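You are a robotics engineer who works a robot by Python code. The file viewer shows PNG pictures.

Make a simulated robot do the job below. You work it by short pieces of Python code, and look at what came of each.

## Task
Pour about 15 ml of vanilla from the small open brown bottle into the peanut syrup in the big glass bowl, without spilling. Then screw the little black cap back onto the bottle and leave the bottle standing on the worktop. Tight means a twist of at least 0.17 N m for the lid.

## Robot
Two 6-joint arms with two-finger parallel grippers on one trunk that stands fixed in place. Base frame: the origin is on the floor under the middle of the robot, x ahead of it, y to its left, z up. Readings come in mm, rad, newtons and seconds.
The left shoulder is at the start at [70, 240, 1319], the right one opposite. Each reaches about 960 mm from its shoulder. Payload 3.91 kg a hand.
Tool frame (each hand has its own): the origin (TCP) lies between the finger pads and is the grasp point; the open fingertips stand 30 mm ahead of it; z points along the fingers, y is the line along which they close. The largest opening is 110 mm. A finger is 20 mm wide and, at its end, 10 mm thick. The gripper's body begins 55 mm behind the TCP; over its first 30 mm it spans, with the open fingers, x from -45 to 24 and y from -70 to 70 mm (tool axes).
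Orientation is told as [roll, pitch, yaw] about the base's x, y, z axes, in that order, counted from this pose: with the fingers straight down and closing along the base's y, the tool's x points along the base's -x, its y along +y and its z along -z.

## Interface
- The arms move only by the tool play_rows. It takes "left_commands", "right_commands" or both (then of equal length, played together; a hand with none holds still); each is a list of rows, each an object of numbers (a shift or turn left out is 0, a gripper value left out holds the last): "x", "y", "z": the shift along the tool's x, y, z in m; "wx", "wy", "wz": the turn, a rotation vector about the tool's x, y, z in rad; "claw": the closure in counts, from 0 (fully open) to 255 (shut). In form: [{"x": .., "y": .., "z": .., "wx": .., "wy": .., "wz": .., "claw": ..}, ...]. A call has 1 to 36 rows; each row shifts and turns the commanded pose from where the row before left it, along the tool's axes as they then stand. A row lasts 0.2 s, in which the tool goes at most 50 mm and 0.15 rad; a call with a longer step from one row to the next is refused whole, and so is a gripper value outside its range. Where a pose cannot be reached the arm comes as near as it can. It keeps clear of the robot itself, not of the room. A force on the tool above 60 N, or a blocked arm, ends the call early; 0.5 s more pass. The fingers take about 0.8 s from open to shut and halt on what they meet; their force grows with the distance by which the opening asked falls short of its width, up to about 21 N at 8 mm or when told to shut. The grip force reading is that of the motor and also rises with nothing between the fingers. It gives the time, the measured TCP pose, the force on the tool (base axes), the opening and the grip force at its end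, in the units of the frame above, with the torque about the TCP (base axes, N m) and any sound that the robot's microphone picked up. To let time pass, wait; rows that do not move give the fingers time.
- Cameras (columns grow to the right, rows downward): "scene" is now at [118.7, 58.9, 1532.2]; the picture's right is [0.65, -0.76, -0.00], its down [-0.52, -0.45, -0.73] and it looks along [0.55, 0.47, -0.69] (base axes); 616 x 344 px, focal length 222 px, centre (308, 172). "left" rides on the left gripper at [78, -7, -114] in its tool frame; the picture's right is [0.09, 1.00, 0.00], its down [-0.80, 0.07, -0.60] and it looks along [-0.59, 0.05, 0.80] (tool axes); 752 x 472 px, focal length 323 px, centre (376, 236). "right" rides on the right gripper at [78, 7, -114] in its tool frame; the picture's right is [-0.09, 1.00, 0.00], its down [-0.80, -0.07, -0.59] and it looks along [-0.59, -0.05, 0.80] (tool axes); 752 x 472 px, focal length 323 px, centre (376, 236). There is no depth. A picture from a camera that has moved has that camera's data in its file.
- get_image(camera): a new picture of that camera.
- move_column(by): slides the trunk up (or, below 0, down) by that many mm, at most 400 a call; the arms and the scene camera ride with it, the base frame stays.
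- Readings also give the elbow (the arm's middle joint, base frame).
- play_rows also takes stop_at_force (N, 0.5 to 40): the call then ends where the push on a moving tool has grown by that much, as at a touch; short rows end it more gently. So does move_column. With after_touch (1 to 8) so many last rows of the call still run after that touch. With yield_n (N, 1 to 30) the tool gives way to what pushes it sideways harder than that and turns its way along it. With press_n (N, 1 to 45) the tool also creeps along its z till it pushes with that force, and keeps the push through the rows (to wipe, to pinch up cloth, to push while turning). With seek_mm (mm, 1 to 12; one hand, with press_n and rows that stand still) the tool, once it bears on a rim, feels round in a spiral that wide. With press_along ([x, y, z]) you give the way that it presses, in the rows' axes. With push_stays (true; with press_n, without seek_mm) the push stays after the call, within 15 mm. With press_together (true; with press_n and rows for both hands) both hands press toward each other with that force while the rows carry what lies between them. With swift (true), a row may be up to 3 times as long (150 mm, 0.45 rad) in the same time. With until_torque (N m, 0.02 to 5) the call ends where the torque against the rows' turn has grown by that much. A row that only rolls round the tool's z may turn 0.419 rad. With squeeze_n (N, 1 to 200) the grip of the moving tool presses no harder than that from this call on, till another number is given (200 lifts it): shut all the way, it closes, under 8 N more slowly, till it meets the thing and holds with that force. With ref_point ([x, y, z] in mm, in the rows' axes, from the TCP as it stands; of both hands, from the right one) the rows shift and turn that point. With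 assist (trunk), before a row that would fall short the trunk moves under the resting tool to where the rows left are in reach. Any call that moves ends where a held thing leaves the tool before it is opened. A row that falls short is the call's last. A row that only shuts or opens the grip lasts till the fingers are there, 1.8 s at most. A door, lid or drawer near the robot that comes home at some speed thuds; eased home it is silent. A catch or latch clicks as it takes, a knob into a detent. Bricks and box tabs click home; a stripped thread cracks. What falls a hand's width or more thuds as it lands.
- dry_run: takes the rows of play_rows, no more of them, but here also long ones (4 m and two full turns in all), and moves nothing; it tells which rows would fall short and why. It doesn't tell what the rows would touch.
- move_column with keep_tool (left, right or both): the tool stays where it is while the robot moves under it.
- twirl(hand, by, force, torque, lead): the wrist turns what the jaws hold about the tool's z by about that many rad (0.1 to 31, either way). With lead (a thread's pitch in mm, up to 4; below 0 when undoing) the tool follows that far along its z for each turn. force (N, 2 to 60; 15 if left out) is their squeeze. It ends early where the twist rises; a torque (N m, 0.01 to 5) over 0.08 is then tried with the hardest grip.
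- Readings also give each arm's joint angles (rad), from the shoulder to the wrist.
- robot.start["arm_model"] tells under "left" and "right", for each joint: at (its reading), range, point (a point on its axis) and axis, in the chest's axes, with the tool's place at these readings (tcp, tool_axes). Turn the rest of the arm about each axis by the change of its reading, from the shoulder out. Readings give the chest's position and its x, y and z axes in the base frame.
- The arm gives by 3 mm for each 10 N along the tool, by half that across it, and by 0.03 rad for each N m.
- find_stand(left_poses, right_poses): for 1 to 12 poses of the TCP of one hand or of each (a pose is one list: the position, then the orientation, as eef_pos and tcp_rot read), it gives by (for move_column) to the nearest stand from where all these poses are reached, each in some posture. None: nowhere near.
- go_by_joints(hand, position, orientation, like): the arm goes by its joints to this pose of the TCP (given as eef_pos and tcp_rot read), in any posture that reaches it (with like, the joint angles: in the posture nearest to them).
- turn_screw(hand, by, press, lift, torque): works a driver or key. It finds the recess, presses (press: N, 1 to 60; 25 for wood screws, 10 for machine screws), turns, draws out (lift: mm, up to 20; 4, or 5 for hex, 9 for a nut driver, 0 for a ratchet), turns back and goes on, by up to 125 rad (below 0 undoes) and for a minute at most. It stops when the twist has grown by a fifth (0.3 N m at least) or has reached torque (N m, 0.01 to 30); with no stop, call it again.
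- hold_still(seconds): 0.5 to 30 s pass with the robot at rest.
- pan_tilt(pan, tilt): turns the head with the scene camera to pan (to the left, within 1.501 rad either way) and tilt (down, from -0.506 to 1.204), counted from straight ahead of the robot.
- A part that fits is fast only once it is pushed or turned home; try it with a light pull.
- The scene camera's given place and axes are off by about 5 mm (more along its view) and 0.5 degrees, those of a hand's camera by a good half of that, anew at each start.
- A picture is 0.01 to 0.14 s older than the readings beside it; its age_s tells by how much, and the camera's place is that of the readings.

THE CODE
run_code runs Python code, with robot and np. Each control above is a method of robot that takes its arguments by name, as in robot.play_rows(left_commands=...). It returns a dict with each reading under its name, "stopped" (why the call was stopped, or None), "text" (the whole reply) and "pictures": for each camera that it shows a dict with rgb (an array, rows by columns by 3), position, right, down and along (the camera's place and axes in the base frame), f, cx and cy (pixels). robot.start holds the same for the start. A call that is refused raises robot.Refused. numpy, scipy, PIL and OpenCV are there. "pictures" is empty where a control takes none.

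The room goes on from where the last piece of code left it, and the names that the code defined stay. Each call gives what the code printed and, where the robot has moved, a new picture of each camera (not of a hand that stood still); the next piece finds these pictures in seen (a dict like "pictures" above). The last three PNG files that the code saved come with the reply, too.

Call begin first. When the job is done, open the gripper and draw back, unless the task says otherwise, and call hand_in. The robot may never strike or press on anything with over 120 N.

Request:
begin()

```text
The code runs in /workdir/runs/start0.
clock: 0.0
left_eef_pos: [347.8, 444.5, 1380.3]
left_tcp_rot: [-0.001, 0.0, 0.001]
left_ft_force: [0.6, -0.5, 0.3]
left_ft_torque: [0.01, 0.05, -0.02]
left_grip_width: 109.9
left_gripper_force: 0.0
left_joint angles: [0.342, 2.199, 0.0, 2.086, 2.276, -1.588, 0.41]
left_elbow: [7.9, 571.2, 1552.3]
right_eef_pos: [713.6, 56.8, 1440.2]
right_tcp_rot: [-0.004, 0.002, 0.0]
right_ft_force: [0.3, 0.1, -0.7]
right_ft_torque: [0.0, 0.02, 0.02]
right_grip_width: 109.8
right_gripper_force: 0.0
right_joint angles: [2.007, -0.389, 0.0, 0.037, 0.178, -2.009, 0.433]
right_elbow: [403.6, -82.4, 1497.6]
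trunk travel left (down, up): [-814.0, 126.0]
chest position: [4.1, 3.0, 1319.3]
chest axes: [[1.0, 0.0004, -0.0027], [-0.0004, 1.0, -0.0021], [0.0027, 0.0021, 1.0]]
head pan, tilt: [0.71, 0.756]
at 0 s; pictures: scene, right, left
```

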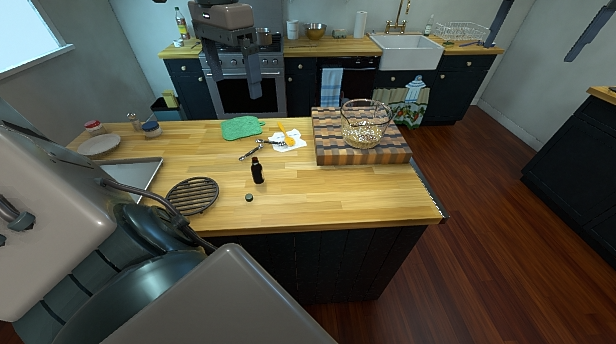

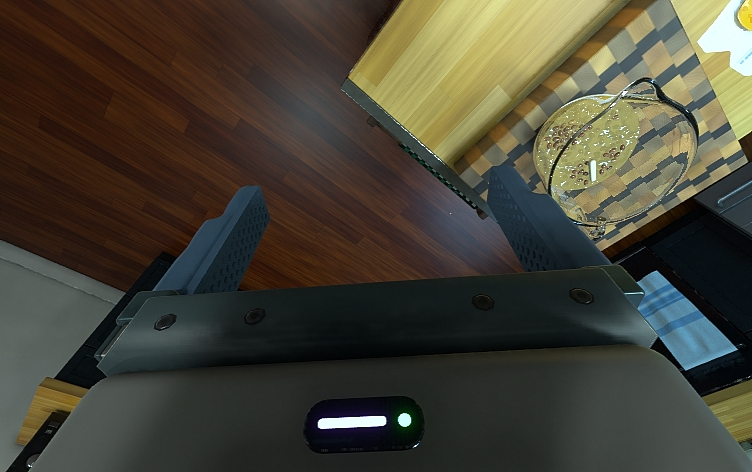

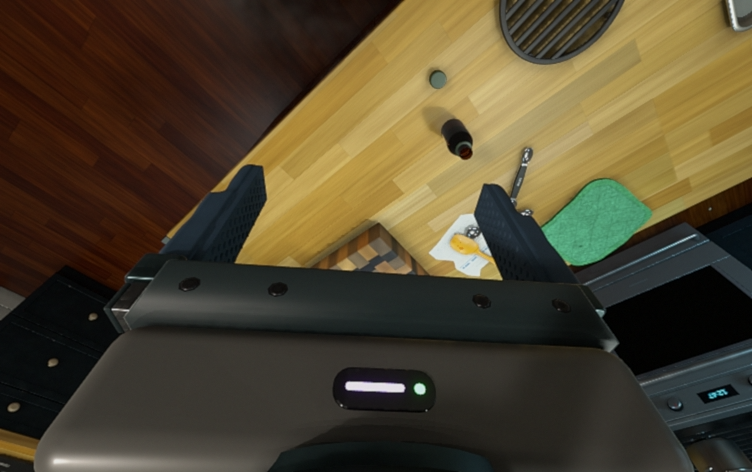

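```python
import numpy as np, cv2, json, time
from PIL import Image
print(robot.start.keys())
for k,v in robot.start.items():
    if k not in ('pictures','text'):
        print(k, v)
for c,p in robot.start['pictures'].items():
    print(c, {k:v for k,v in p.items() if k!='rgb'}, p['rgb'].shape)
def crop(img, x0,y0,x1,y1, s, name):
    im = Image.fromarray(np.asarray(img).astype(np.uint8)).crop((x0,y0,x1,y1)).resize((int((x1-x0)*s),int((y1-y0)*s)), Image.BICUBIC)
    im.save(name)
P0=robot.start['pictures']
crop(P0['scene']['rgb'],150,80,460,240,4,'a.png')
crop(P0['left']['rgb'],380,40,560,280,4,'b.png')
crop(P0['right']['rgb'],480,40,752,270,4,'c.png')
```

```text
dict_keys(['stopped', 'text', 'clock', 'left_eef_pos', 'left_tcp_rot', 'left_ft_force', 'left_ft_torque', 'left_grip_width', 'left_gripper_force', 'left_joint angles', 'left_elbow', 'right_eef_pos', 'right_tcp_rot', 'right_ft_force', 'right_ft_torque', 'right_grip_width', 'right_gripper_force', 'right_joint angles', 'right_elbow', 'trunk travel left (down, up)', 'chest position', 'chest axes', 'head pan, tilt', 'pictures', 'arm_model'])
stopped None
clock 0.0
left_eef_pos [347.8, 444.5, 1380.3]
left_tcp_rot [-0.001, 0.0, 0.001]
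left_ft_force [0.6, -0.5, 0.3]
left_ft_torque [0.01, 0.05, -0.02]
left_grip_width 109.9
left_gripper_force 0.0
left_joint angles [0.342, 2.199, 0.0, 2.086, 2.276, -1.588, 0.41]
left_elbow [7.9, 571.2, 1552.3]
right_eef_pos [713.6, 56.8, 1440.2]
right_tcp_rot [-0.004, 0.002, 0.0]
right_ft_force [0.3, 0.1, -0.7]
right_ft_torque [0.0, 0.02, 0.02]
right_grip_width 109.8
right_gripper_force 0.0
right_joint angles [2.007, -0.389, 0.0, 0.037, 0.178, -2.009, 0.433]
right_elbow [403.6, -82.4, 1497.6]
trunk travel left (down, up) [-814.0, 126.0]
chest position [4.1, 3.0, 1319.3]
chest axes [[1.0, 0.0004, -0.0027], [-0.0004, 1.0, -0.0021], [0.0027, 0.0021, 1.0]]
head pan, tilt [0.71, 0.756]
arm_model {'left': {'at': [0.34278, 2.19964, 0.0, 2.08602, 2.27521, -1.5886, 0.41068], 'range': [[-1.15192, 2.96706], [-0.40143, 2.56563], [0.0, 0.0], [0.03491, 2.51327], [-2.86234, 2.86234], [-2.00713, 2.00713], [-3.00197, 3.00197]], 'point': [[66.5, 163.1, 1.2], [66.5, 237.3, 1.4], [42.0, 336.6, 69.7], [3.6, 568.3, 235.8], [115.0, 536.5, 251.2], [339.5, 438.9, 256.3], [339.7, 439.0, 201.3]], 'axis': [[0.0, -1.0, -0.0021], [0.9409, -0.0007, 0.3386], [0.0, 0.0, 0.0], [0.2738, 0.5898, -0.7597], [-0.9169, 0.3985, -0.0211], [-0.3985, -0.9171, -0.0033], [-0.0044, -0.0017, 1.0]], 'slides': [False, False, False, False, False, False, False], 'tcp': [340.3, 439.2, 66.4], 'tool_axes': [[-1.0, -0.0007, -0.0044], [-0.0007, 1.0, 0.0017], [0.0044, 0.0017, -1.0]]}, 'right': {'at': [2.0073, -0.38956, 0.0, 0.03752, 0.17872, -2.008, 0.43214], 'range': [[-1.15192, 2.96706], [-0.40143, 2.56563], [0.0, 0.0], [0.03491, 2.51327], [-2.86234, 2.86234], [-2.00713, 2.00713], [-3.00197, 3.00197]], 'point': [[66.5, -168.5, 0.5], [66.5, -242.7, 0.4], [169.4, -196.1, 48.9], [401.2, -87.4, 180.1], [504.9, -43.5, 211.6], [705.8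, 49.2, 316.3], [706.0, 49.4, 261.3]], 'axis': [[0.0, -1.0, -0.0021], [0.4253, 0.0019, -0.9051], [0.0, 0.0, 0.0], [0.3437, -0.9254, 0.1596], [0.8207, 0.3786, 0.4278], [0.4194, -0.9078, -0.0011], [0.004, 0.003, -1.0]], 'slides': [False, False, False, False, False, False, False], 'tcp': [706.6, 49.8, 126.3], 'tool_axes': [[-1.0, -0.0005, -0.004], [-0.0005, 1.0, 0.003], [0.004, 0.003, -1.0]]}}
scene {'position': array([ 118.7,   58.9, 1532.2]), 'right': array([ 6.529e-01, -7.574e-01, -2.000e-04]), 'down': array([-0.5211, -0.449 , -0.7259]), 'along': array([ 0.5497,  0.474 , -0.6878]), 'f': 222.4, 'cx': 308.0, 'cy': 172.0, 'age_s': 0.065} (344, 616, 3)
right {'position': array([ 636.6,   62.5, 1552.9]), 'right': array([ 0.087 ,  0.9962, -0.0015]), 'down': array([ 0.8015, -0.0691,  0.594 ]), 'along': array([ 0.5917, -0.0529, -0.8045]), 'f': 322.7, 'cx': 376.0, 'cy': 236.0, 'age_s': 0.082} (472, 752, 3)
left {'position': array([ 270.5,  438.5, 1495.5]), 'right': array([-0.0897,  0.9959, -0.0028]), 'down': array([0.8021, 0.0739, 0.5925]), 'along': array([ 0.5903,  0.0509, -0.8055]), 'f': 322.7, 'cx': 376.0, 'cy': 236.0, 'age_s': 0.071} (472, 752, 3)
at 0 s; pictures: a.png, b.png, c.png
```

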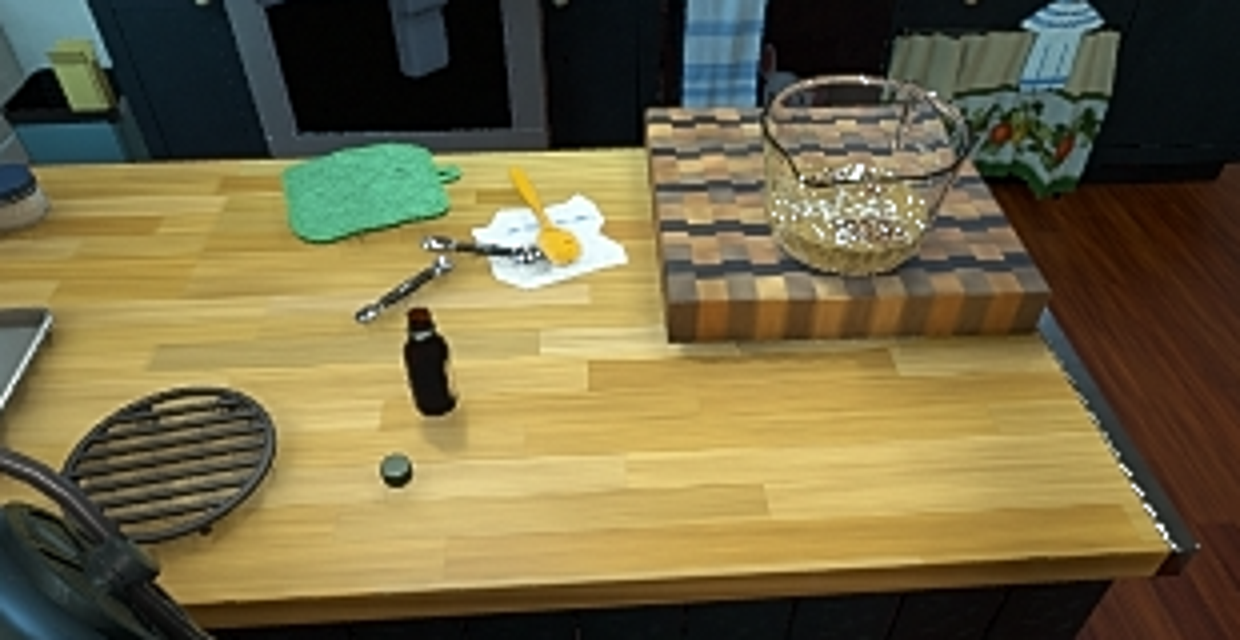

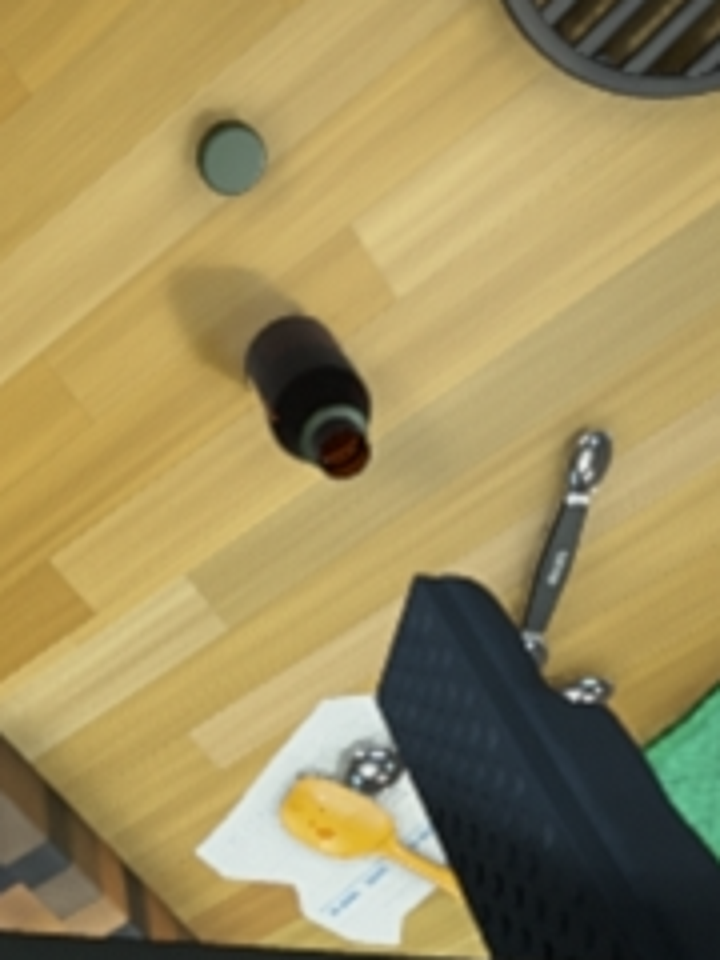

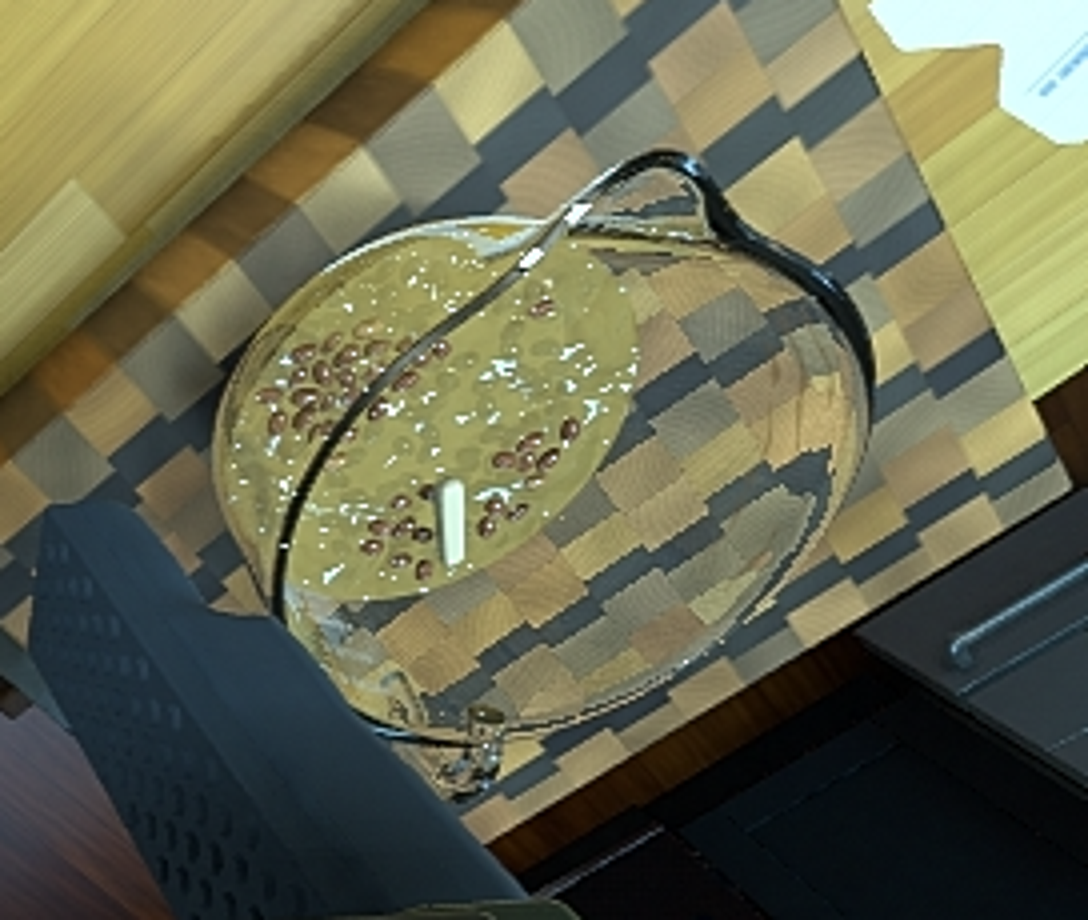

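```python
from scipy.spatial.transform import Rotation as Rot
from scipy.optimize import least_squares
np.set_printoptions(precision=3, suppress=True, linewidth=160)
def ray(p,u,v):
    d = np.array(p['along'])+np.array(p['right'])*(u-p['cx'])/p['f']+np.array(p['down'])*(v-p['cy'])/p['f']
    return np.array(p['position'],float), d/np.linalg.norm(d)
def proj(p,X):
    X=np.asarray(X,float)
    d=X-np.array(p['position'])
    z=d@np.array(p['along'])
    return np.stack([p['cx']+p['f']*(d@np.array(p['right']))/z, p['cy']+p['f']*(d@np.array(p['down']))/z],-1)
def tri(obs):
    A=np.zeros((3,3));b=np.zeros(3)
    rs=[ray(*o) for o in obs]
    for o,d in rs:
        M=np.eye(3)-np.outer(d,d);A+=M;b+=M@o
    X=np.linalg.solve(A,b)
    return X,[float(np.linalg.norm(np.cross(X-o,d))) for o,d in rs]
def onz(p,u,v,z):
    o,d=ray(p,u,v); return o+d*(z-o[2])/d[2]
S,L,R=P0['scene'],P0['left'],P0['right']
print('cap',tri([(S,150+396/4,80+466/4),(L,380+232/4,40+158/4)]))
print('mouth',tri([(S,150+420/4,80+313/4),(L,380+343/4,40+453/4)]))
print('spoon',tri([(S,150+366/4,80+315/4),(L,380+590/4,40+455/4)]))
print('board corner far left',tri([(S,150+646/4,80+110/4),(R,480+1076/4,40+490/4)]))
print('board corner near left',tri([(S,150+668/4,80+304/4),(L,378,224)]))
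print('table corner',tri([(S,150+1168/4,80+548/4),(R,348,79)]))
print('spout',tri([(S,150+803/4,80+183/4),(R,480+670/4,40+155/4)]))
for u,v in [(150+1168/4,80+548/4),(200,231),(150+1040/4,80+335/4),(150+640/4,80+148/4),(160,121)]:
    print(onz(S,u,v,915))
```

```text
cap (array([365.125, 543.559, 937.587]), [0.7443424358539057, 0.7443424358538958])
mouth (array([ 445.44 ,  586.072, 1035.71 ]), [2.3730297065261032, 2.373029706526179])
spoon (array([471.638, 728.074, 939.445]), [1.6262830961052712, 1.626283096105304])
board corner far left (array([951.334, 751.532, 972.409]), [1.2965538124441598, 1.2965538124442124])
board corner near left (array([630.925, 468.17 , 984.466]), [12.888023666066518, 12.888023666066472])
table corner (array([752.347,   1.505, 900.929]), [2.036152192465776, 2.036152192465783])
spout (array([ 749.809,  399.498, 1100.402]), [1.0766731277472374, 1.0766731277471797])
[738.006   4.783 915.   ]
[184.89  565.609 915.   ]
[929.668 192.7   915.   ]
[949.802 761.03  915.   ]
[ 396.642 1338.981  915.   ]
at 0 s; pictures: none, as the robot has not moved
```

```python
R0=np.diag([-1.,1,-1])
def rpy2R(r): return Rot.from_euler('xyz',r).as_matrix()@R0
def R2rpy(R): return Rot.from_matrix(R@R0).as_euler('xyz')
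AM=robot.start['arm_model']
ST={'r':robot.start}
def upd(r):
    ST['r']={**ST['r'],**r}; return r
def pose(h,r=None):
    r=r or ST['r']; return np.array(r[h+'_eef_pos'],float), rpy2R(r[h+'_tcp_rot'])
def joints(h): return np.array(ST['r'][h+'_joint angles'],float)
def chest():
    r=ST['r']; return np.array(r['chest position'],float), np.array(r['chest axes'],float).T
def fk(h,q,dz=0,allpts=False):
    m=AM[h]; Rm=np.eye(3); t=np.zeros(3); pts=[]
    for i in range(7):
        a=np.array(m['axis'][i]); p=np.array(m['point'][i])
        pts.append(Rm@p+t)
        if np.linalg.norm(a)<.5: continue
        Ri=Rot.from_rotvec(a/np.linalg.norm(a)*(q[i]-m['at'][i])).as_matrix()
        t=Rm@(p-Ri@p)+t; Rm=Rm@Ri
    c,C=chest(); c=c+[0,0,dz]
    P=c+C@(Rm@np.array(m['tcp'])+t); Rr=C@Rm@np.array(m['tool_axes']).T
    if allpts: return P,Rr,np.array([c+C@p for p in pts])
    return P,Rr
IDX=[0,1,3,4,5,6]
def ik(h,P,Rr,q0,dz=0):
    rg=np.array(AM[h]['range'])[IDX]
    def f(x):
        q=np.zeros(7);q[IDX]=x
        p,r=fk(h,q,dz)
        return np.r_[(p-P),200*Rot.from_matrix(r@Rr.T).as_rotvec()]
    x0=np.clip(np.array(q0)[IDX],rg[:,0]+1e-4,rg[:,1]-1e-4)
    s=least_squares(f,x0,bounds=(rg[:,0],rg[:,1]),max_nfev=60)
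    q=np.zeros(7);q[IDX]=s.x
    return q,float(np.linalg.norm(s.fun))
def ikall(h,P,Rr,dz=0,n=25):
    rg=np.array(AM[h]['range']); out=[]; rng=np.random.default_rng(0)
    for i in range(n):
        q,e=ik(h,P,Rr,rng.uniform(rg[:,0],rg[:,1]),dz)
        if e<1 and not any(np.abs(q-o).max()<.05 for o in out): out.append(q)
    return out
for h in ('left','right'):
    print(fk(h,joints(h)),pose(h)[0])
r=upd(robot.hold_still(seconds=2)); print(r['text'])
for i in range(6):
    r=upd(robot.hold_still(seconds=2)); print(r['clock'],r['left_ft_force'],r['left_ft_torque'],r['right_ft_force'],r['right_ft_torque'])
print(r.keys())
```

```text
(array([ 344.545,  442.276, 1383.528]), array([[-1.   , -0.   ,  0.001],
       [-0.   ,  1.   , -0.002],
       [-0.001, -0.002, -1.   ]])) [ 347.8  444.5 1380.3]
(array([ 711.071,   52.766, 1443.293]), array([[-1.   ,  0.001, -0.   ],
       [ 0.001,  1.   , -0.   ],
       [ 0.   , -0.   , -1.   ]])) [ 713.6   56.8 1440.2]
clock: 2.0
left_eef_pos: [347.9, 444.5, 1380.5]
left_tcp_rot: [-0.003, 0.0, 0.001]
left_ft_force: [-0.8, 0.2, -0.3]
left_mean force: [0.01, -0.07, 0.02]
left_ft_torque: [0.0, 0.0, -0.02]
left_grip_width: 109.9
left_gripper_force: 0.0
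left_joint angles: [0.342, 2.197, 0.0, 2.086, 2.274, -1.59, 0.412]
left_elbow: [7.9, 571.2, 1552.3]
right_eef_pos: [713.6, 56.8, 1440.0]
right_tcp_rot: [-0.004, 0.002, 0.0]
right_ft_force: [0.2, -1.3, 0.5]
right_mean force: [0.04, -0.04, 0.17]
right_ft_torque: [0.01, 0.02, -0.02]
right_grip_width: 109.8
right_gripper_force: 0.1
right_joint angles: [2.005, -0.391, 0.0, 0.04, 0.178, -2.011, 0.433]
right_elbow: [407.6, -84.9, 1496.8]
trunk travel left (down, up): [-814.0, 126.0]
chest position: [4.2, 3.1, 1319.8]
chest axes: [[1.0, 0.0, -0.0027], [0.0, 1.0, -0.0021], [0.0027, 0.0021, 1.0]]
head pan, tilt: [0.71, 0.756]
4.0 [-0.2, -1.2, -0.8] [0.03, 0.03, 0.0] [0.3, 0.5, -0.9] [0.01, -0.01, -0.03]
6.0 [0.2, 0.2, 0.5] [0.02, 0.01, 0.0] [-0.3, 0.2, 0.3] [0.03, 0.03, 0.01]
8.0 [-0.1, 0.4, -0.8] [0.05, 0.0, -0.01] [0.3, 1.2, 0.1] [-0.02, -0.01, -0.01]
10.0 [-0.5, 0.4, -0.4] [-0.01, 0.0, -0.04] [0.3, 0.2, -0.5] [0.02, 0.0, 0.03]
12.0 [0.2, 0.2, 1.0] [0.04, 0.01, -0.03] [0.1, -0.7, -0.2] [0.0, 0.02, 0.03]
14.0 [0.0, -0.1, -0.1] [-0.02, -0.01, 0.02] [-0.4, -0.6, 0.4] [0.0, 0.02, 0.01]
dict_keys(['stopped', 'text', 'clock', 'left_eef_pos', 'left_tcp_rot', 'left_ft_force', 'left_mean force', 'left_ft_torque', 'left_grip_width', 'left_gripper_force', 'left_joint angles', 'left_elbow', 'right_eef_pos', 'right_tcp_rot', 'right_ft_force', 'right_mean force', 'right_ft_torque', 'right_grip_width', 'right_gripper_force', 'right_joint angles', 'right_elbow', 'trunk travel left (down, up)', 'chest position', 'chest axes', 'head pan, tilt', 'pictures'])
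at 14 s; pictures: scene
```

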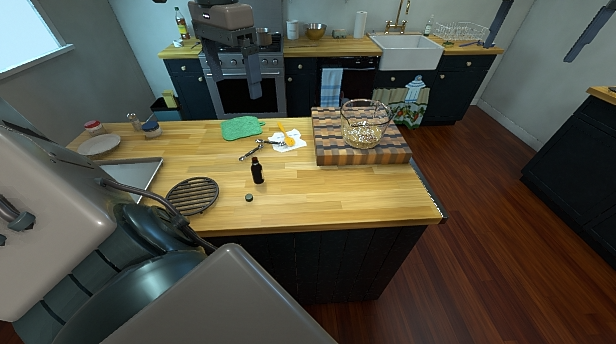

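```python
t=time.time()
for i in range(4):
    r=upd(robot.hold_still(seconds=30)); print(r['clock'],r['left_mean force'],r['right_mean force'],round(time.time()-t,1))
```

```text
44.0 [0.0, 0.05, -0.03] [0.03, 0.03, 0.04] 18.0
74.0 [0.02, -0.01, 0.01] [0.01, 0.04, 0.02] 35.3
104.0 [0.0, 0.03, -0.03] [-0.04, -0.03, 0.0] 52.9
134.0 [0.06, 0.04, -0.04] [0.0, 0.02, -0.03] 70.8
at 134 s; pictures: scene
```

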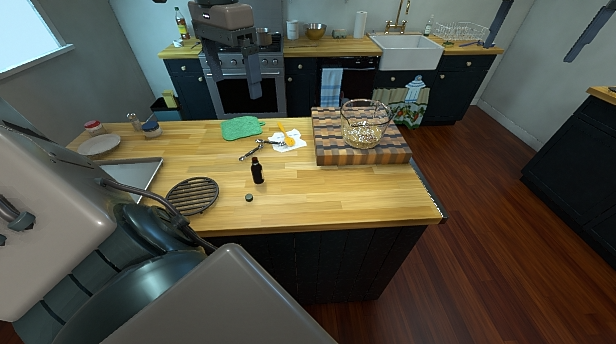

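```python
def Raz(psi,al,roll=0):
    psi,al=np.radians([psi,al])
    z=np.array([np.cos(al)*np.cos(psi),np.cos(al)*np.sin(psi),-np.sin(al)])
    x=np.array([np.sin(al)*np.cos(psi),np.sin(al)*np.sin(psi),np.cos(al)])
    return np.stack([x,np.cross(z,x),z],1)@Rot.from_rotvec([0,0,np.radians(roll)]).as_matrix()
for dz in (0,-120):
  for name,P,Rr in [('grasp45',[445,586,975],Raz(45,20)),('grasp10',[445,586,975],Raz(10,20)),('pre',[345,486,1020],Raz(45,20)),('pour up',[750,380,1200],Raz(0,20)),('pour 90',[760,380,1150],Raz(0,110)),('pour roll',[800,420,1170],Raz(10,20,90)),('cap',[365,544,950],Raz(45,90))]:
    print(dz,name)
    for q in ikall('left',np.array(P,float),Rr,dz,n=14):
        print('   ',q,fk('left',q,dz,True)[2][3].round())
```

```text
0 grasp45
    [-0.466  1.006  0.     2.056 -0.391 -1.162 -1.526] [ -10.  587. 1115.]
0 grasp10
0 pre
    [-0.704  0.96   0.     2.448 -0.551 -1.449 -1.533] [ -66.  576. 1128.]
0 pour up
    [ 0.614  0.396  0.     1.759 -2.786  1.139  0.08 ] [ 305.  398. 1023.]
0 pour 90
0 pour roll
    [ 0.674  0.346  0.     1.548  0.158 -1.013  1.725] [ 327.  379. 1032.]
0 cap
-120 grasp45
-120 grasp10
-120 pre
-120 pour up
    [ 0.855  0.394  0.     1.755 -2.767  1.375  0.072] [369. 398. 967.]
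-120 pour 90
-120 pour roll
    [ 0.879  0.353  0.     1.569  0.179 -1.235  1.688] [379. 382. 970.]
-120 cap
at 134 s; pictures: none, as the robot has not moved
```

```python
def rotm(a,t):
    a=np.asarray(a,float); a=a/np.linalg.norm(a)
    K=np.array([[0,-a[2],a[1]],[a[2],0,-a[0]],[-a[1],a[0],0]])
    return np.eye(3)+np.sin(t)*K+(1-np.cos(t))*K@K
def arm3(h,x):
    m=AM[h]; Rm=np.eye(3); t=np.zeros(3); el=None
    for i,qi in zip((0,1,3),x):
        p=np.array(m['point'][i])
        if i==3: el=Rm@p+t
        Ri=rotm(m['axis'][i],qi-m['at'][i]); t=Rm@(p-Ri@p)+t; Rm=Rm@Ri
    return Rm@np.array(m['point'][5])+t,Rm,el
def wrap(a): return (a+np.pi)%(2*np.pi)-np.pi
def sang(a,u,v):
    u=u-a*(a@u); v=v-a*(a@v); return np.arctan2(a@np.cross(u,v),u@v)
def ikx(h,P,Rr,dz=0,seeds=((.5,.4,1.5),(0,1.2,1.5),(1.8,1.8,1.5),(1.5,0,.8))):
    m=AM[h]; c,C=chest(); c=c+[0,0,dz]
    Pc=C.T@(np.asarray(P,float)-c); Rc=C.T@Rr
    T0=np.array(m['tool_axes']).T; D=Rc@T0.T
    W=Pc+D@(np.array(m['point'][5])-np.array(m['tcp']))
    rg=np.array(m['range']); out=[]; xs=[]
    for s in seeds:
        x=np.array(s,float)
        for it in range(40):
            w=arm3(h,x)[0]; e=W-w
            if np.linalg.norm(e)<.05: break
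            J=np.stack([(arm3(h,x+1e-4*np.eye(3)[k])[0]-w)/1e-4 for k in range(3)],1)
            d=np.linalg.solve(J.T@J+25*np.eye(3),J.T@e); d*=min(1,.5/np.abs(d).max()); x=x+d
        else: continue
        x=wrap(x)
        if any(np.abs(x-o).max()<.02 for o in xs): continue
        xs.append(x)
        _,Rm,el=arm3(h,x); M=Rm.T@D
        a5,a6,a7=[np.array(m['axis'][i])/np.linalg.norm(m['axis'][i]) for i in (4,5,6)]
        tgt=M@a7
        # a5.(R6 a7)=a5.tgt
        A=a5@(a7-a6*(a6@a7));B=a5@np.cross(a6,a7);Cc=a5@tgt-(a5@a6)*(a6@a7)
        ph=np.arctan2(B,A); dd=np.arccos(np.clip(Cc/np.hypot(A,B),-1,1))
        for d6 in (ph+dd,ph-dd):
            v=rotm(a6,d6)@a7; d5=sang(a5,v,tgt)
            R7=(rotm(a5,d5)@rotm(a6,d6)).T@M; d7=sang(a7,a6,R7@a6)
            q=np.array([x[0],x[1],0,x[2],wrap(m['at'][4]+d5),wrap(m['at'][5]+d6),wrap(m['at'][6]+d7)])
            mg=np.minimum(q-rg[:,0],rg[:,1]-q)[IDX]
            out.append((q,float(mg.min()),c+C@el))
    return sorted(out,key=lambda o:-o[1])
def show(h,name,P,Rr,dz=0,thr=-.3):
    o=[s for s in ikx(h,P,Rr,dz) if s[1]>thr]
    print(h,name,dz,'none' if not o else '')
    for q,mg,el in o: print('    ',q.round(2),round(mg,2),el.round())
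for dz in (120,0):
  for name,P,Rr in [('grasp45',[445,586,975],Raz(45,20)),('grasp30',[445,586,975],Raz(30,20)),('grasp60',[445,586,975],Raz(60,20)),('pour up',[750,380,1200],Raz(0,20)),('pour 90',[760,380,1150],Raz(0,110)),('pour roll',[800,420,1170],Raz(10,20,90)),('pour roll-',[800,300,1170],Raz(10,20,-90)),('cap',[365,544,950],Raz(45,90)),('cap2',[365,544,950],Raz(180,90))]:
    show('left',name,P,Rr,dz)
```

```text
left grasp45 120 
     [-0.37  0.66  0.    1.77 -0.67 -0.88 -1.58] 0.74 [ -28.  492. 1131.]
     [-0.37  0.66  0.    1.77  2.47  0.88  1.56] 0.39 [ -28.  492. 1131.]
left grasp30 120 
     [-0.47  0.78  0.    1.76 -0.71 -0.62 -1.48] 0.68 [ -43.  530. 1173.]
     [-0.47  0.78  0.    1.76  2.44  0.62  1.66] 0.43 [ -43.  530. 1173.]
left grasp60 120 
     [-0.26  0.55  0.    1.74 -0.71 -1.13 -1.61] 0.77 [   0.  453. 1097.]
     [-0.26  0.55  0.    1.74  2.44  1.13  1.53] 0.43 [   0.  453. 1097.]
left pour up 120 
     [ 0.44  0.36  0.    1.67 -2.81  0.87  0.04] 0.05 [ 250.  385. 1101.]
     [ 0.44  0.36  0.    1.67  0.33 -0.87 -3.1 ] -0.1 [ 250.  385. 1101.]
left pour 90 120 none
left pour roll 120 
     [ 0.53  0.31  0.    1.43  0.12 -0.75  1.74] 0.72 [ 285.  367. 1114.]
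     [ 0.53  0.31  0.    1.43 -3.02  0.75 -1.4 ] -0.16 [ 285.  367. 1114.]
left pour roll- 120 
     [ 0.52  0.06  0.    1.5  -0.16 -0.82 -1.36] 0.46 [ 292.  266. 1096.]
     [0.52 0.06 0.   1.5  2.98 0.82 1.78] -0.12 [ 292.  266. 1096.]
left cap 120 
     [-0.33  1.02  0.    1.77 -2.17  1.35  0.96] 0.66 [  19.  589. 1230.]
     [-0.33  1.02  0.    1.77  0.97 -1.35 -2.18] 0.66 [  19.  589. 1230.]
left cap2 120 
     [-0.33  1.02  0.    1.77  0.97 -1.35  0.18] 0.66 [  19.  589. 1230.]
     [-0.33  1.02  0.    1.77 -2.17  1.35 -2.97] 0.04 [  19.  589. 1230.]
left grasp45 0 
     [-0.47  1.01  0.    2.06 -0.39 -1.16 -1.53] 0.46 [ -10.  587. 1115.]
     [-0.47  1.01  0.    2.06  2.75  1.16  1.62] 0.11 [ -10.  587. 1115.]
     [-1.23  2.14  0.    2.06 -0.08 -1.48 -0.33] -0.08 [ 284.  586. 1376.]
     [-1.23  2.14  0.    2.06  3.07  1.48  2.81] -0.2 [ 284.  586. 1376.]
left grasp30 0 
     [-0.72  1.32  0.    2.04 -0.49 -0.96 -1.16] 0.43 [  18.  637. 1229.]
     [-0.72  1.32  0.    2.04  2.65  0.96  1.98] 0.21 [  18.  637. 1229.]
     [-1.1   1.83  0.    2.04  2.67  1.23  2.54] 0.06 [ 172.  637. 1350.]
     [-1.1   1.83  0.    2.04 -0.47 -1.23 -0.6 ] 0.06 [ 172.  637. 1350.]
left grasp60 0 
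     [-0.28  0.79  0.    2.03 -0.46 -1.39 -1.69] 0.49 [   9.  531. 1037.]
     [-0.28  0.79  0.    2.03  2.69  1.39  1.45] 0.18 [   9.  531. 1037.]
left pour up 0 
     [ 0.61  0.4   0.    1.76 -2.79  1.14  0.08] 0.08 [ 305.  398. 1023.]
     [ 0.61  0.4   0.    1.76  0.36 -1.14 -3.06] -0.06 [ 305.  398. 1023.]
left pour 90 0 
     [ 1.44  0.18  0.    0.3  -0.05 -2.08  2.94] -0.08 [ 473.  316. 1287.]
     [ 1.44  0.18  0.    0.3   3.1   2.08 -0.2 ] -0.23 [ 473.  316. 1287.]
left pour roll 0 
     [ 0.67  0.35  0.    1.55  0.16 -1.01  1.73] 0.75 [ 327.  380. 1032.]
     [ 0.67  0.35  0.    1.55 -2.98  1.01 -1.42] -0.12 [ 327.  380. 1032.]
left pour roll- 0 
     [ 0.67  0.07  0.    1.62 -0.12 -1.08 -1.42] 0.47 [ 340.  269. 1013.]
     [0.67 0.07 0.   1.62 3.02 1.08 1.72] -0.16 [ 340.  269. 1013.]
left cap 0 none
left cap2 0 none
at 134 s; pictures: none, as the robot has not moved
```

```python
ims=[]
for pan,tilt in [(0.7,-0.3),(-0.3,0.0),(1.4,0.3),(0.6,0.8)]:
    upd(robot.pan_tilt(pan=pan,tilt=tilt))
    g=robot.get_image(camera='scene'); ims.append(g['pictures']['scene']['rgb'])
Image.fromarray(np.vstack([np.hstack(ims[:2]),np.hstack(ims[2:])]).astype(np.uint8)).save('a.png')
print(g.keys())
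```

```text
dict_keys(['stopped', 'text', 'taken', 'pictures'])
at 141 s; pictures: scene, a.png
```

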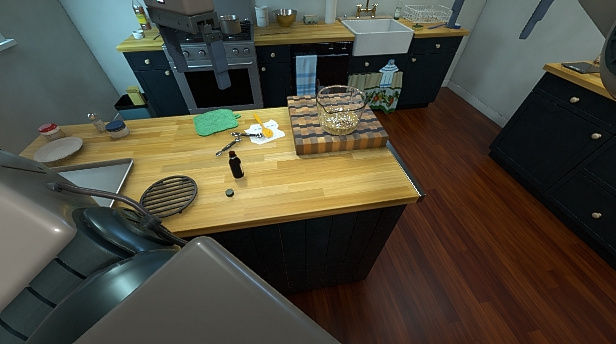

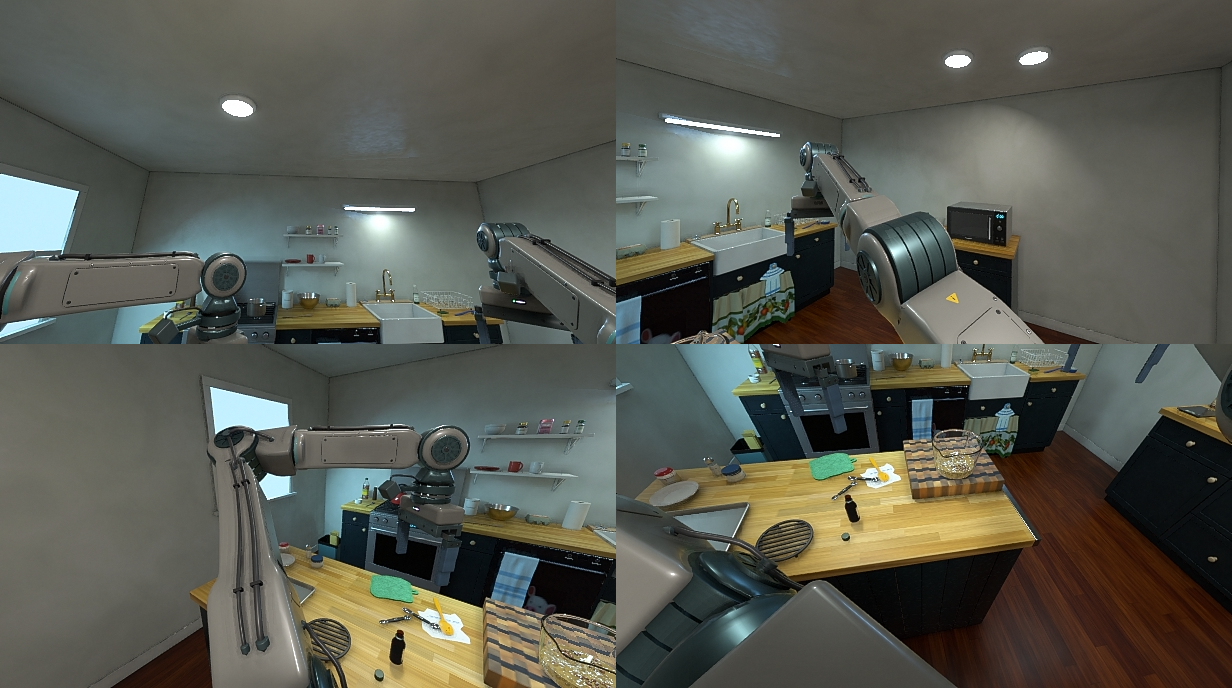

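```python
def brief(r,hs=('left','right')):
    print('t',r.get('clock'),'stopped:',r['stopped'])
    for h in hs:
        if h+'_eef_pos' in r:
            print(' ',h,r[h+'_eef_pos'],r[h+'_tcp_rot'],'F',r.get(h+'_ft_force'),'mF',r.get(h+'_mean force'),'T',r.get(h+'_ft_torque'),'w',r[h+'_grip_width'],r[h+'_gripper_force'],'q',r[h+'_joint angles'])
    extra=[l for l in r['text'].split('\n') if not l.startswith(('clock','left_','right_','trunk','chest','head'))]
    if extra: print('  >>',extra)
def rows_through(P0_,R0_,wps,ref=(0,0,0)):
    rows=[];Pc,Rc=np.array(P0_,float),R0_
    for P,Rr in wps:
        d=Rc.T@(np.asarray(P,float)-Pc)/1000; w=Rot.from_matrix(Rc.T@Rr).as_rotvec()
        rows.append(dict(x=float(d[0]),y=float(d[1]),z=float(d[2]),wx=float(w[0]),wy=float(w[1]),wz=float(w[2])))
        Pc,Rc=np.asarray(P,float),Rr
    return rows
def interp(Pa,Ra,Pb,Rb,v=25,w=.08,ref=np.zeros(3),ease=True):
    Pa,Pb=np.asarray(Pa,float),np.asarray(Pb,float)
    rv=Rot.from_matrix(Ra.T@Rb).as_rotvec(); A=Pa+Ra@ref;B=Pb+Rb@ref
    n=max(1,int(np.ceil(max(np.linalg.norm(Pb-Pa)/v,np.linalg.norm(rv)/w))))
    if ease and n>=3:
        ws=np.r_[.35,.7,np.ones(n-1),.6,.3]; ss=np.cumsum(ws)/ws.sum()
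    else: ss=np.arange(1,n+1)/n
    out=[]
    for s in ss:
        Rr=Ra@Rot.from_rotvec(rv*s).as_matrix(); out.append((A+(B-A)*s-Rr@ref,Rr))
    return out
def track(h,wps,q=None,dz=0):
    q=joints(h) if q is None else np.array(q); qs=[];mm=9;jump=0
    for P,Rr in wps:
        o=ikx(h,P,Rr,dz,seeds=(q[[0,1,3]],))
        if not o: return None,-9,9
        s=min(o,key=lambda s:np.abs(wrap(s[0]-q)).sum())
        jump=max(jump,np.abs(s[0]-q).max()); q=s[0]; mm=min(mm,s[1]); qs.append(s)
    return qs,mm,jump
def goto(h,P,Rr=None,v=25,w=.08,ref=np.zeros(3),check=True,quiet=False,ease=True,**kw):
    Pa,Ra=pose(h); Rr=Ra if Rr is None else Rr
    wps=interp(Pa,Ra,P,Rr,v,w,ref,ease)
    if check:
        qs,mm,jump=track(h,wps)
        if qs is None or mm<0.0 or jump>.6:
            print('PATH BAD',mm,jump, None if qs is None else qs[-1]); return None
    rows=rows_through(Pa,Ra,wps)
    for i in range(0,len(rows),36):
        r=upd(robot.play_rows(**{h+'_commands':rows[i:i+36]},**kw))
        if r['stopped']: break
    if not quiet or r['stopped']: brief(r,(h,))
    return r
def pic(c): return robot.get_image(camera=c)['pictures'][c]
r=upd(robot.move_column(by=120)); brief(r); print(r['chest position'])
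Pt,Rt=np.array([400,480,1260.]),Raz(45,45)
show('left','via',Pt,Rt)
```

```text
t 143.1 stopped: None
  left [348.8, 446.0, 1498.8] [-0.003, 0.002, 0.001] F [-0.5, -0.6, -0.1] mF None T [0.03, 0.01, 0.01] w 109.9 0.1 q [0.34, 2.201, 0.0, 2.086, 2.276, -1.588, 0.41]
  right [714.1, 57.7, 1559.6] [-0.005, 0.004, 0.0] F [0.5, 0.1, -0.1] mF None T [0.02, 0.0, -0.02] w 109.8 0.1 q [2.002, -0.391, 0.0, 0.047, 0.176, -2.014, 0.433]
[3.4, 3.3, 1438.2]
left via 0 none
at 143 s; pictures: scene, right, left
```

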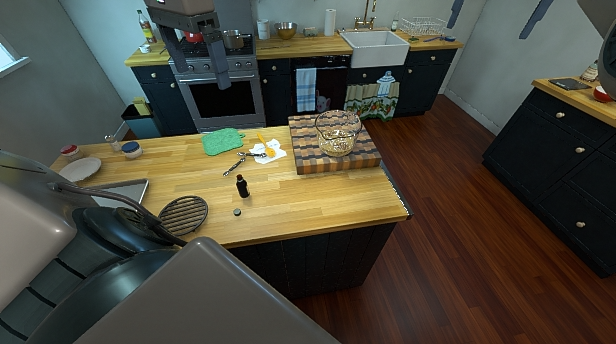

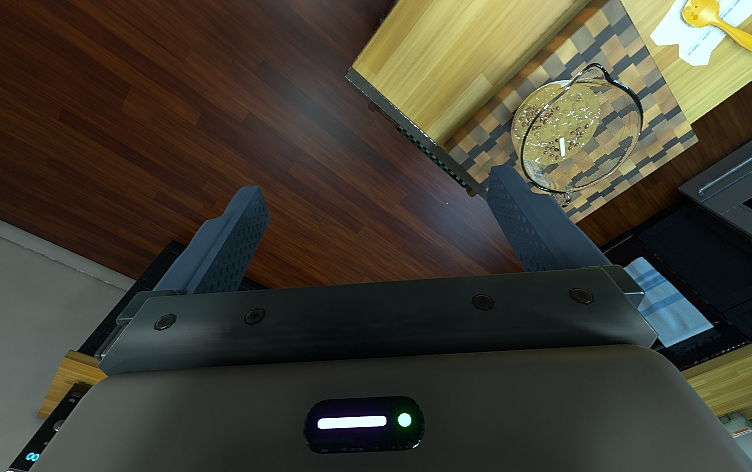

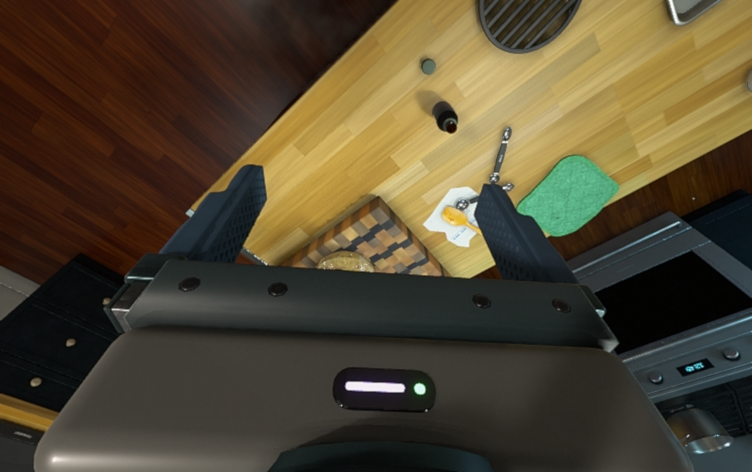

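```python
S1=seen['scene'];L1=seen['left'];R1=seen['right']
for Pt,Rt in [([560,480,1250],Raz(40,20)),([520,500,1200],Raz(45,20)),([400,540,1130],Raz(45,20)),([360,500,1030],Raz(45,15)),([350,490,1000],Raz(45,5))]:
    show('left',str(Pt),np.array(Pt,float),Rt)
qa=joints('left')
for qb in [s[0] for s in ikx('left',[560,480,1250],Raz(40,20)) if s[1]>0]:
    print(qb)
    for s in np.linspace(0,1,9):
        P,Rr,pts=fk('left',qa+(qb-qa)*s,0,True); print('  ',P.round(),Rr[:,2].round(2),pts[3].round(),pts[5].round())
```

```text
left [560, 480, 1250] 0 
     [ 0.17  0.6   0.    2.18 -0.24 -1.45 -2.34] 0.34 [ 147.  472. 1109.]
     [0.17 0.6  0.   2.18 2.9  1.45 0.8 ] -0.04 [ 147.  472. 1109.]
left [520, 500, 1200] 0 
     [-0.01  0.66  0.    2.19 -0.33 -1.42 -2.15] 0.32 [  88.  492. 1115.]
     [-0.01  0.66  0.    2.19  2.81  1.42  1.  ] 0.05 [  88.  492. 1115.]
left [400, 540, 1130] 0 
     [-0.61  1.13  0.    2.28 -0.4  -1.37 -1.42] 0.24 [ -15.  611. 1283.]
     [-0.61  1.13  0.    2.28  2.75  1.37  1.72] 0.12 [ -15.  611. 1283.]
     [-1.14  2.01  0.    2.28 -0.13 -1.64 -0.48] 0.02 [ 238.  611. 1495.]
     [-1.14  2.01  0.    2.28  3.01  1.64  2.66] -0.15 [ 238.  611. 1495.]
left [360, 500, 1030] 0 
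     [-0.61  0.57  0.    2.12  2.26  1.06  1.58] 0.4 [-112.  462. 1145.]
     [-0.61  0.57  0.    2.12 -0.88 -1.06 -1.56] 0.4 [-112.  462. 1145.]
left [350, 490, 1000] 0 
     [-0.6   0.41  0.    1.97  1.85  0.94  1.8 ] 0.55 [-126.  405. 1118.]
     [-0.6   0.41  0.    1.97 -1.29 -0.94 -1.35] 0.55 [-126.  405. 1118.]
[ 0.172  0.6    0.     2.178 -0.243 -1.447 -2.337]
   [ 344.  443. 1502.] [-0. -0. -1.] [   8.  572. 1673.] [ 344.  443. 1692.]
   [ 385.  481. 1455.] [ 0.13  0.09 -0.99] [  35.  613. 1607.] [ 362.  465. 1643.]
   [ 429.  506. 1410.] [ 0.27  0.15 -0.95] [  62.  640. 1534.] [ 378.  477. 1591.]
   [ 471.  520. 1369.] [ 0.41  0.21 -0.89] [  86.  650. 1456.] [ 393.  479. 1538.]
   [ 508.  523. 1334.] [ 0.54  0.27 -0.8 ] [ 107.  645. 1377.] [ 405.  473. 1485.]
   [ 537.  519. 1304.] [ 0.65  0.33 -0.69] [ 124.  623. 1299.] [ 414.  457. 1435.]
   [ 556.  509. 1281.] [ 0.72  0.4  -0.57] [ 136.  586. 1227.] [ 420.  433. 1389.]
   [ 564.  496. 1263.] [ 0.74  0.5  -0.45] [ 144.  535. 1162.] [ 423.  402. 1348.]
   [ 560.  480. 1250.] [ 0.72  0.6  -0.34] [ 147.  472. 1109.] [ 423.  365. 1315.]
at 143 s; pictures: none, as the robot has not moved
```

```python
def gbj(h,P,Rr,like):
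    r=upd(robot.go_by_joints(hand=h,position=[float(x) for x in P],orientation=[float(x) for x in R2rpy(Rr)],like=[float(x) for x in like])); brief(r,(h,)); print(r['chest position']); return r
r=gbj('left',[560,480,1250],Raz(40,20),[0.17,0.6,0,2.18,-0.24,-1.45,-2.34])
print(pose('left')[1],Raz(40,20))
```

```text
t 147.3 stopped: None
  left [559.5, 479.2, 1249.8] [0.0, 1.222, -2.439] F [-0.5, -0.5, 0.5] mF None T [-0.01, 0.0, 0.0] w 109.9 0.0 q [-0.84, 2.538, 0.0, 2.194, 0.34, -1.325, -0.393]
[4.5, 3.1, 1439.5]
[[ 0.261  0.646  0.717]
 [ 0.221 -0.763  0.607]
 [ 0.94  -0.    -0.342]] [[ 0.262  0.643  0.72 ]
 [ 0.22  -0.766  0.604]
 [ 0.94   0.    -0.342]]
at 147 s; pictures: scene, left
```

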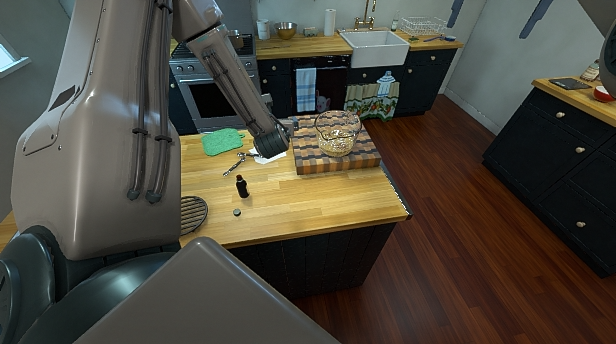

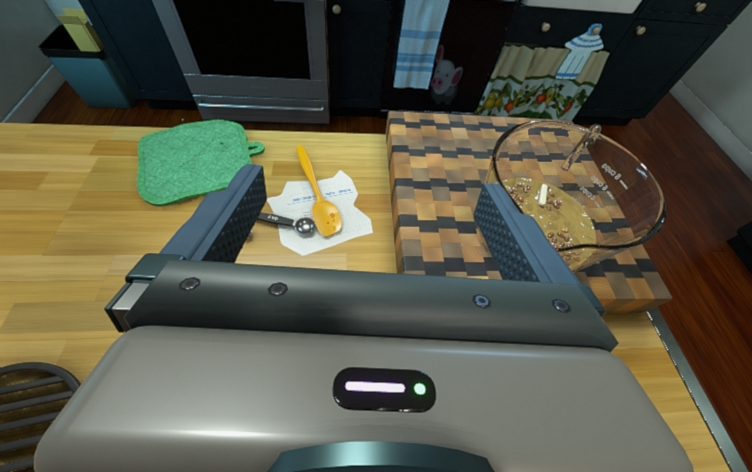

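```python
L2=seen['left']
qa=joints('left')
Pt,Rt=np.array([600,560,1250.]),Raz(45,20)
show('left','x',Pt,Rt)
qb=ikx('left',Pt,Rt)[0][0]
for s in np.linspace(0,1,9):
    P,Rr,pts=fk('left',qa+(qb-qa)*s,0,True); print('  ',P.round(),Rr[:,2].round(2),pts[3].round(),pts[5].round())
Pa,Ra=pose('left')
print(robot.dry_run(left_commands=rows_through(Pa,Ra,[(np.array([445,586,975.]),Raz(45,20))]))['text'])
print(robot.dry_run(left_commands=rows_through(Pa,Ra,[(np.array([800,300,1170.]),Raz(10,20,-90))]))['text'])
```

```text
left x 0 
     [ 0.24  0.72  0.    1.96 -0.18 -1.36 -2.24] 0.55 [ 164.  512. 1147.]
     [0.24 0.72 0.   1.96 2.96 1.36 0.9 ] -0.1 [ 164.  512. 1147.]
   [ 556.  479. 1253.] [ 0.72  0.61 -0.34] [ 336.  473. 1651.] [ 420.  363. 1318.]
   [ 554.  530. 1288.] [ 0.7   0.65 -0.29] [ 266.  543. 1638.] [ 420.  407. 1342.]
   [ 544.  575. 1309.] [ 0.68  0.69 -0.25] [ 197.  597. 1599.] [ 415.  445. 1357.]
   [ 532.  611. 1316.] [ 0.65  0.72 -0.23] [ 138.  634. 1537.] [ 408.  474. 1360.]
   [ 524.  634. 1310.] [ 0.63  0.74 -0.23] [  97.  650. 1458.] [ 405.  493. 1353.]
   [ 525.  642. 1294.] [ 0.62  0.75 -0.25] [  80.  645. 1370.] [ 408.  499. 1341.]
   [ 538.  633. 1274.] [ 0.61  0.74 -0.27] [  87.  619. 1283.] [ 421.  492. 1326.]
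   [ 563.  606. 1257.] [ 0.63  0.71 -0.31] [ 117.  574. 1206.] [ 444.  470. 1316.]
   [ 600.  560. 1250.] [ 0.66  0.66 -0.34] [ 164.  512. 1147.] [ 474.  434. 1315.]
left hand would fall short: row 1 (row 1: joint 1 at its end (1 is at the shoulder); short by 181.0 mm and 0.052 rad; another posture of the arm reaches the last pose; with assist the robot looks for a place from which the rows are in reach)
left hand would fall short: row 1 (row 1: joint 2 at its end (1 is at the shoulder); short by 302.0 mm and 1.414 rad; another posture of the arm reaches the last pose; with assist the robot looks for a place from which the rows are in reach)
at 147 s; pictures: scene
```

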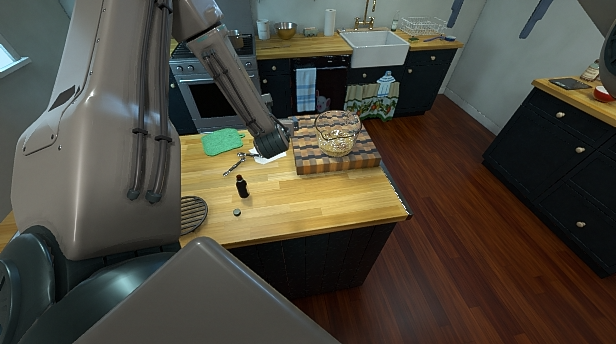

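```python
r=gbj('left',Pt,Rt,qb)
```

```text
t 149.0 stopped: None
  left [600.7, 560.4, 1250.2] [-0.002, 1.22, -2.358] F [0.5, 0.3, -0.5] mF None T [-0.03, 0.01, -0.03] w 109.9 0.1 q [-0.829, 2.407, 0.0, 1.977, 0.351, -1.169, -0.539]
[5.3, 4.3, 1439.3]
at 149 s; pictures: scene, left
```

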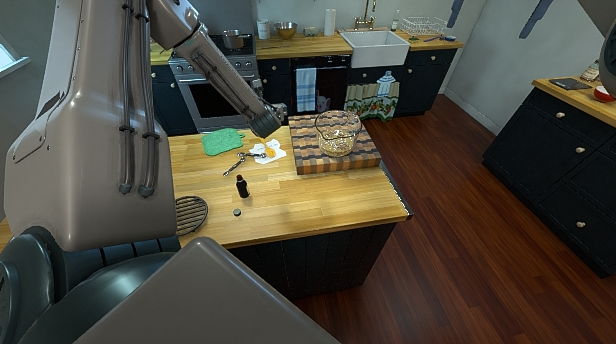

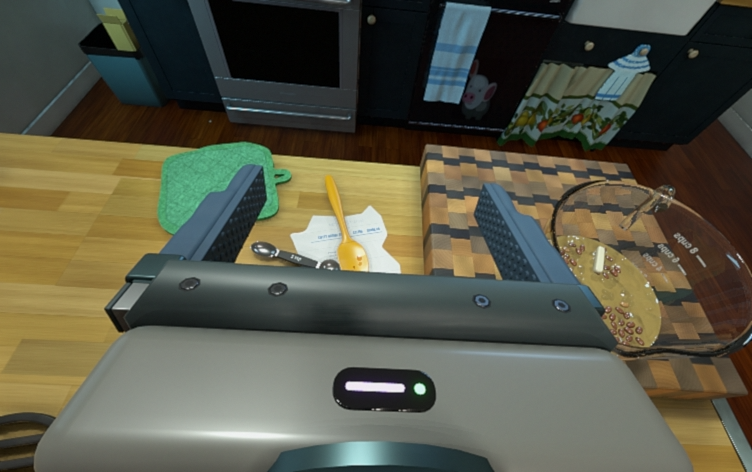

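```python
L3=seen['left']
qa=joints('left')
Pt,Rt=np.array([690,440,1270.]),Raz(30,10,-20)
show('left','x',Pt,Rt)
qb=ikx('left',Pt,Rt)[0][0]
for s in np.linspace(0,1,9):
    P,Rr,pts=fk('left',qa+(qb-qa)*s,0,True); print('  ',P.round(),Rr[:,2].round(2),pts[3].round(),pts[5].round())
try:
    r=gbj('left',Pt,Rt,qb)
except robot.Refused as e: print('refused',e)
```

```text
left x 0 
     [ 0.39  0.33  0.    1.88 -0.36 -1.05 -2.22] 0.63 [ 239.  376. 1090.]
     [0.39 0.33 0.   1.88 2.78 1.05 0.92] 0.08 [ 239.  376. 1090.]
   [ 597.  559. 1254.] [ 0.67  0.66 -0.34] [ 310.  516. 1630.] [ 470.  433. 1318.]
   [ 576.  614. 1277.] [ 0.66  0.68 -0.32] [ 228.  585. 1601.] [ 452.  485. 1337.]
   [ 555.  652. 1280.] [ 0.66  0.69 -0.31] [ 153.  631. 1541.] [ 431.  521. 1338.]
   [ 543.  670. 1268.] [ 0.66  0.69 -0.3 ] [  99.  651. 1455.] [ 416.  540. 1324.]
   [ 544.  665. 1248.] [ 0.68  0.67 -0.29] [  74.  643. 1356.] [ 414.  538. 1302.]
   [ 563.  639. 1228.] [ 0.71  0.64 -0.27] [  80.  609. 1257.] [ 428.  517. 1280.]
   [ 598.  591. 1220.] [ 0.75  0.61 -0.25] [ 115.  550. 1173.] [ 455.  476. 1268.]
   [ 643.  523. 1232.] [ 0.8   0.56 -0.22] [ 172.  471. 1115.] [ 491.  418. 1274.]
   [ 690.  440. 1270.] [ 0.85  0.49 -0.17] [ 239.  376. 1090.] [ 528.  347. 1303.]
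refused it found no way there; nothing moved
at 149 s; pictures: scene
```

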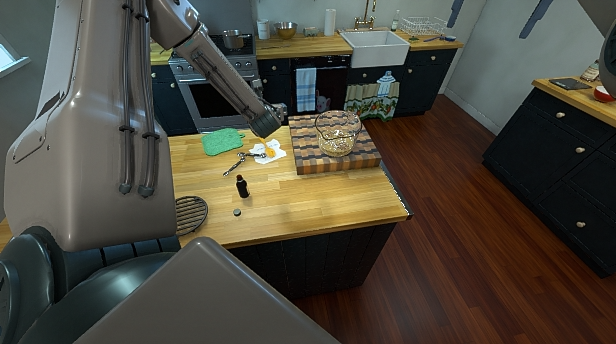

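```python
qa=joints('left')
qb=np.array([0.2,0.8,0,1.95,-0.2,-1.3,-2.1])
for s in (0.4,0.68):
    q=qa+(qb-qa)*s
    P,Rr=fk('left',q); print(q,P)
    try:
        r=gbj('left',P,Rr,q)
    except robot.Refused as e: print('refused',e); break
```

```text
[-0.417  1.764  0.     1.966  0.131 -1.221 -1.163] [ 541.817  666.14  1295.563]
t 152.0 stopped: None
  left [542.3, 666.1, 1295.4] [0.02, 1.309, -2.254] F [0.5, 0.4, 0.6] mF None T [0.03, 0.0, -0.01] w 109.9 0.0 q [-0.37, 1.712, 0.0, 1.977, 0.122, -1.232, -1.23]
[3.3, 4.1, 1438.7]
[-0.129  1.314  0.     1.959 -0.024 -1.258 -1.6  ] [ 535.129  665.649 1270.659]
t 153.5 stopped: None
  left [535.5, 665.8, 1270.9] [0.091, 1.314, -2.166] F [0.0, -0.3, 0.0] mF None T [-0.01, 0.01, -0.03] w 109.9 0.0 q [-0.169, 1.367, 0.0, 1.976, -0.014, -1.269, -1.545]
[5.0, 2.9, 1439.1]
at 154 s; pictures: scene, left
```

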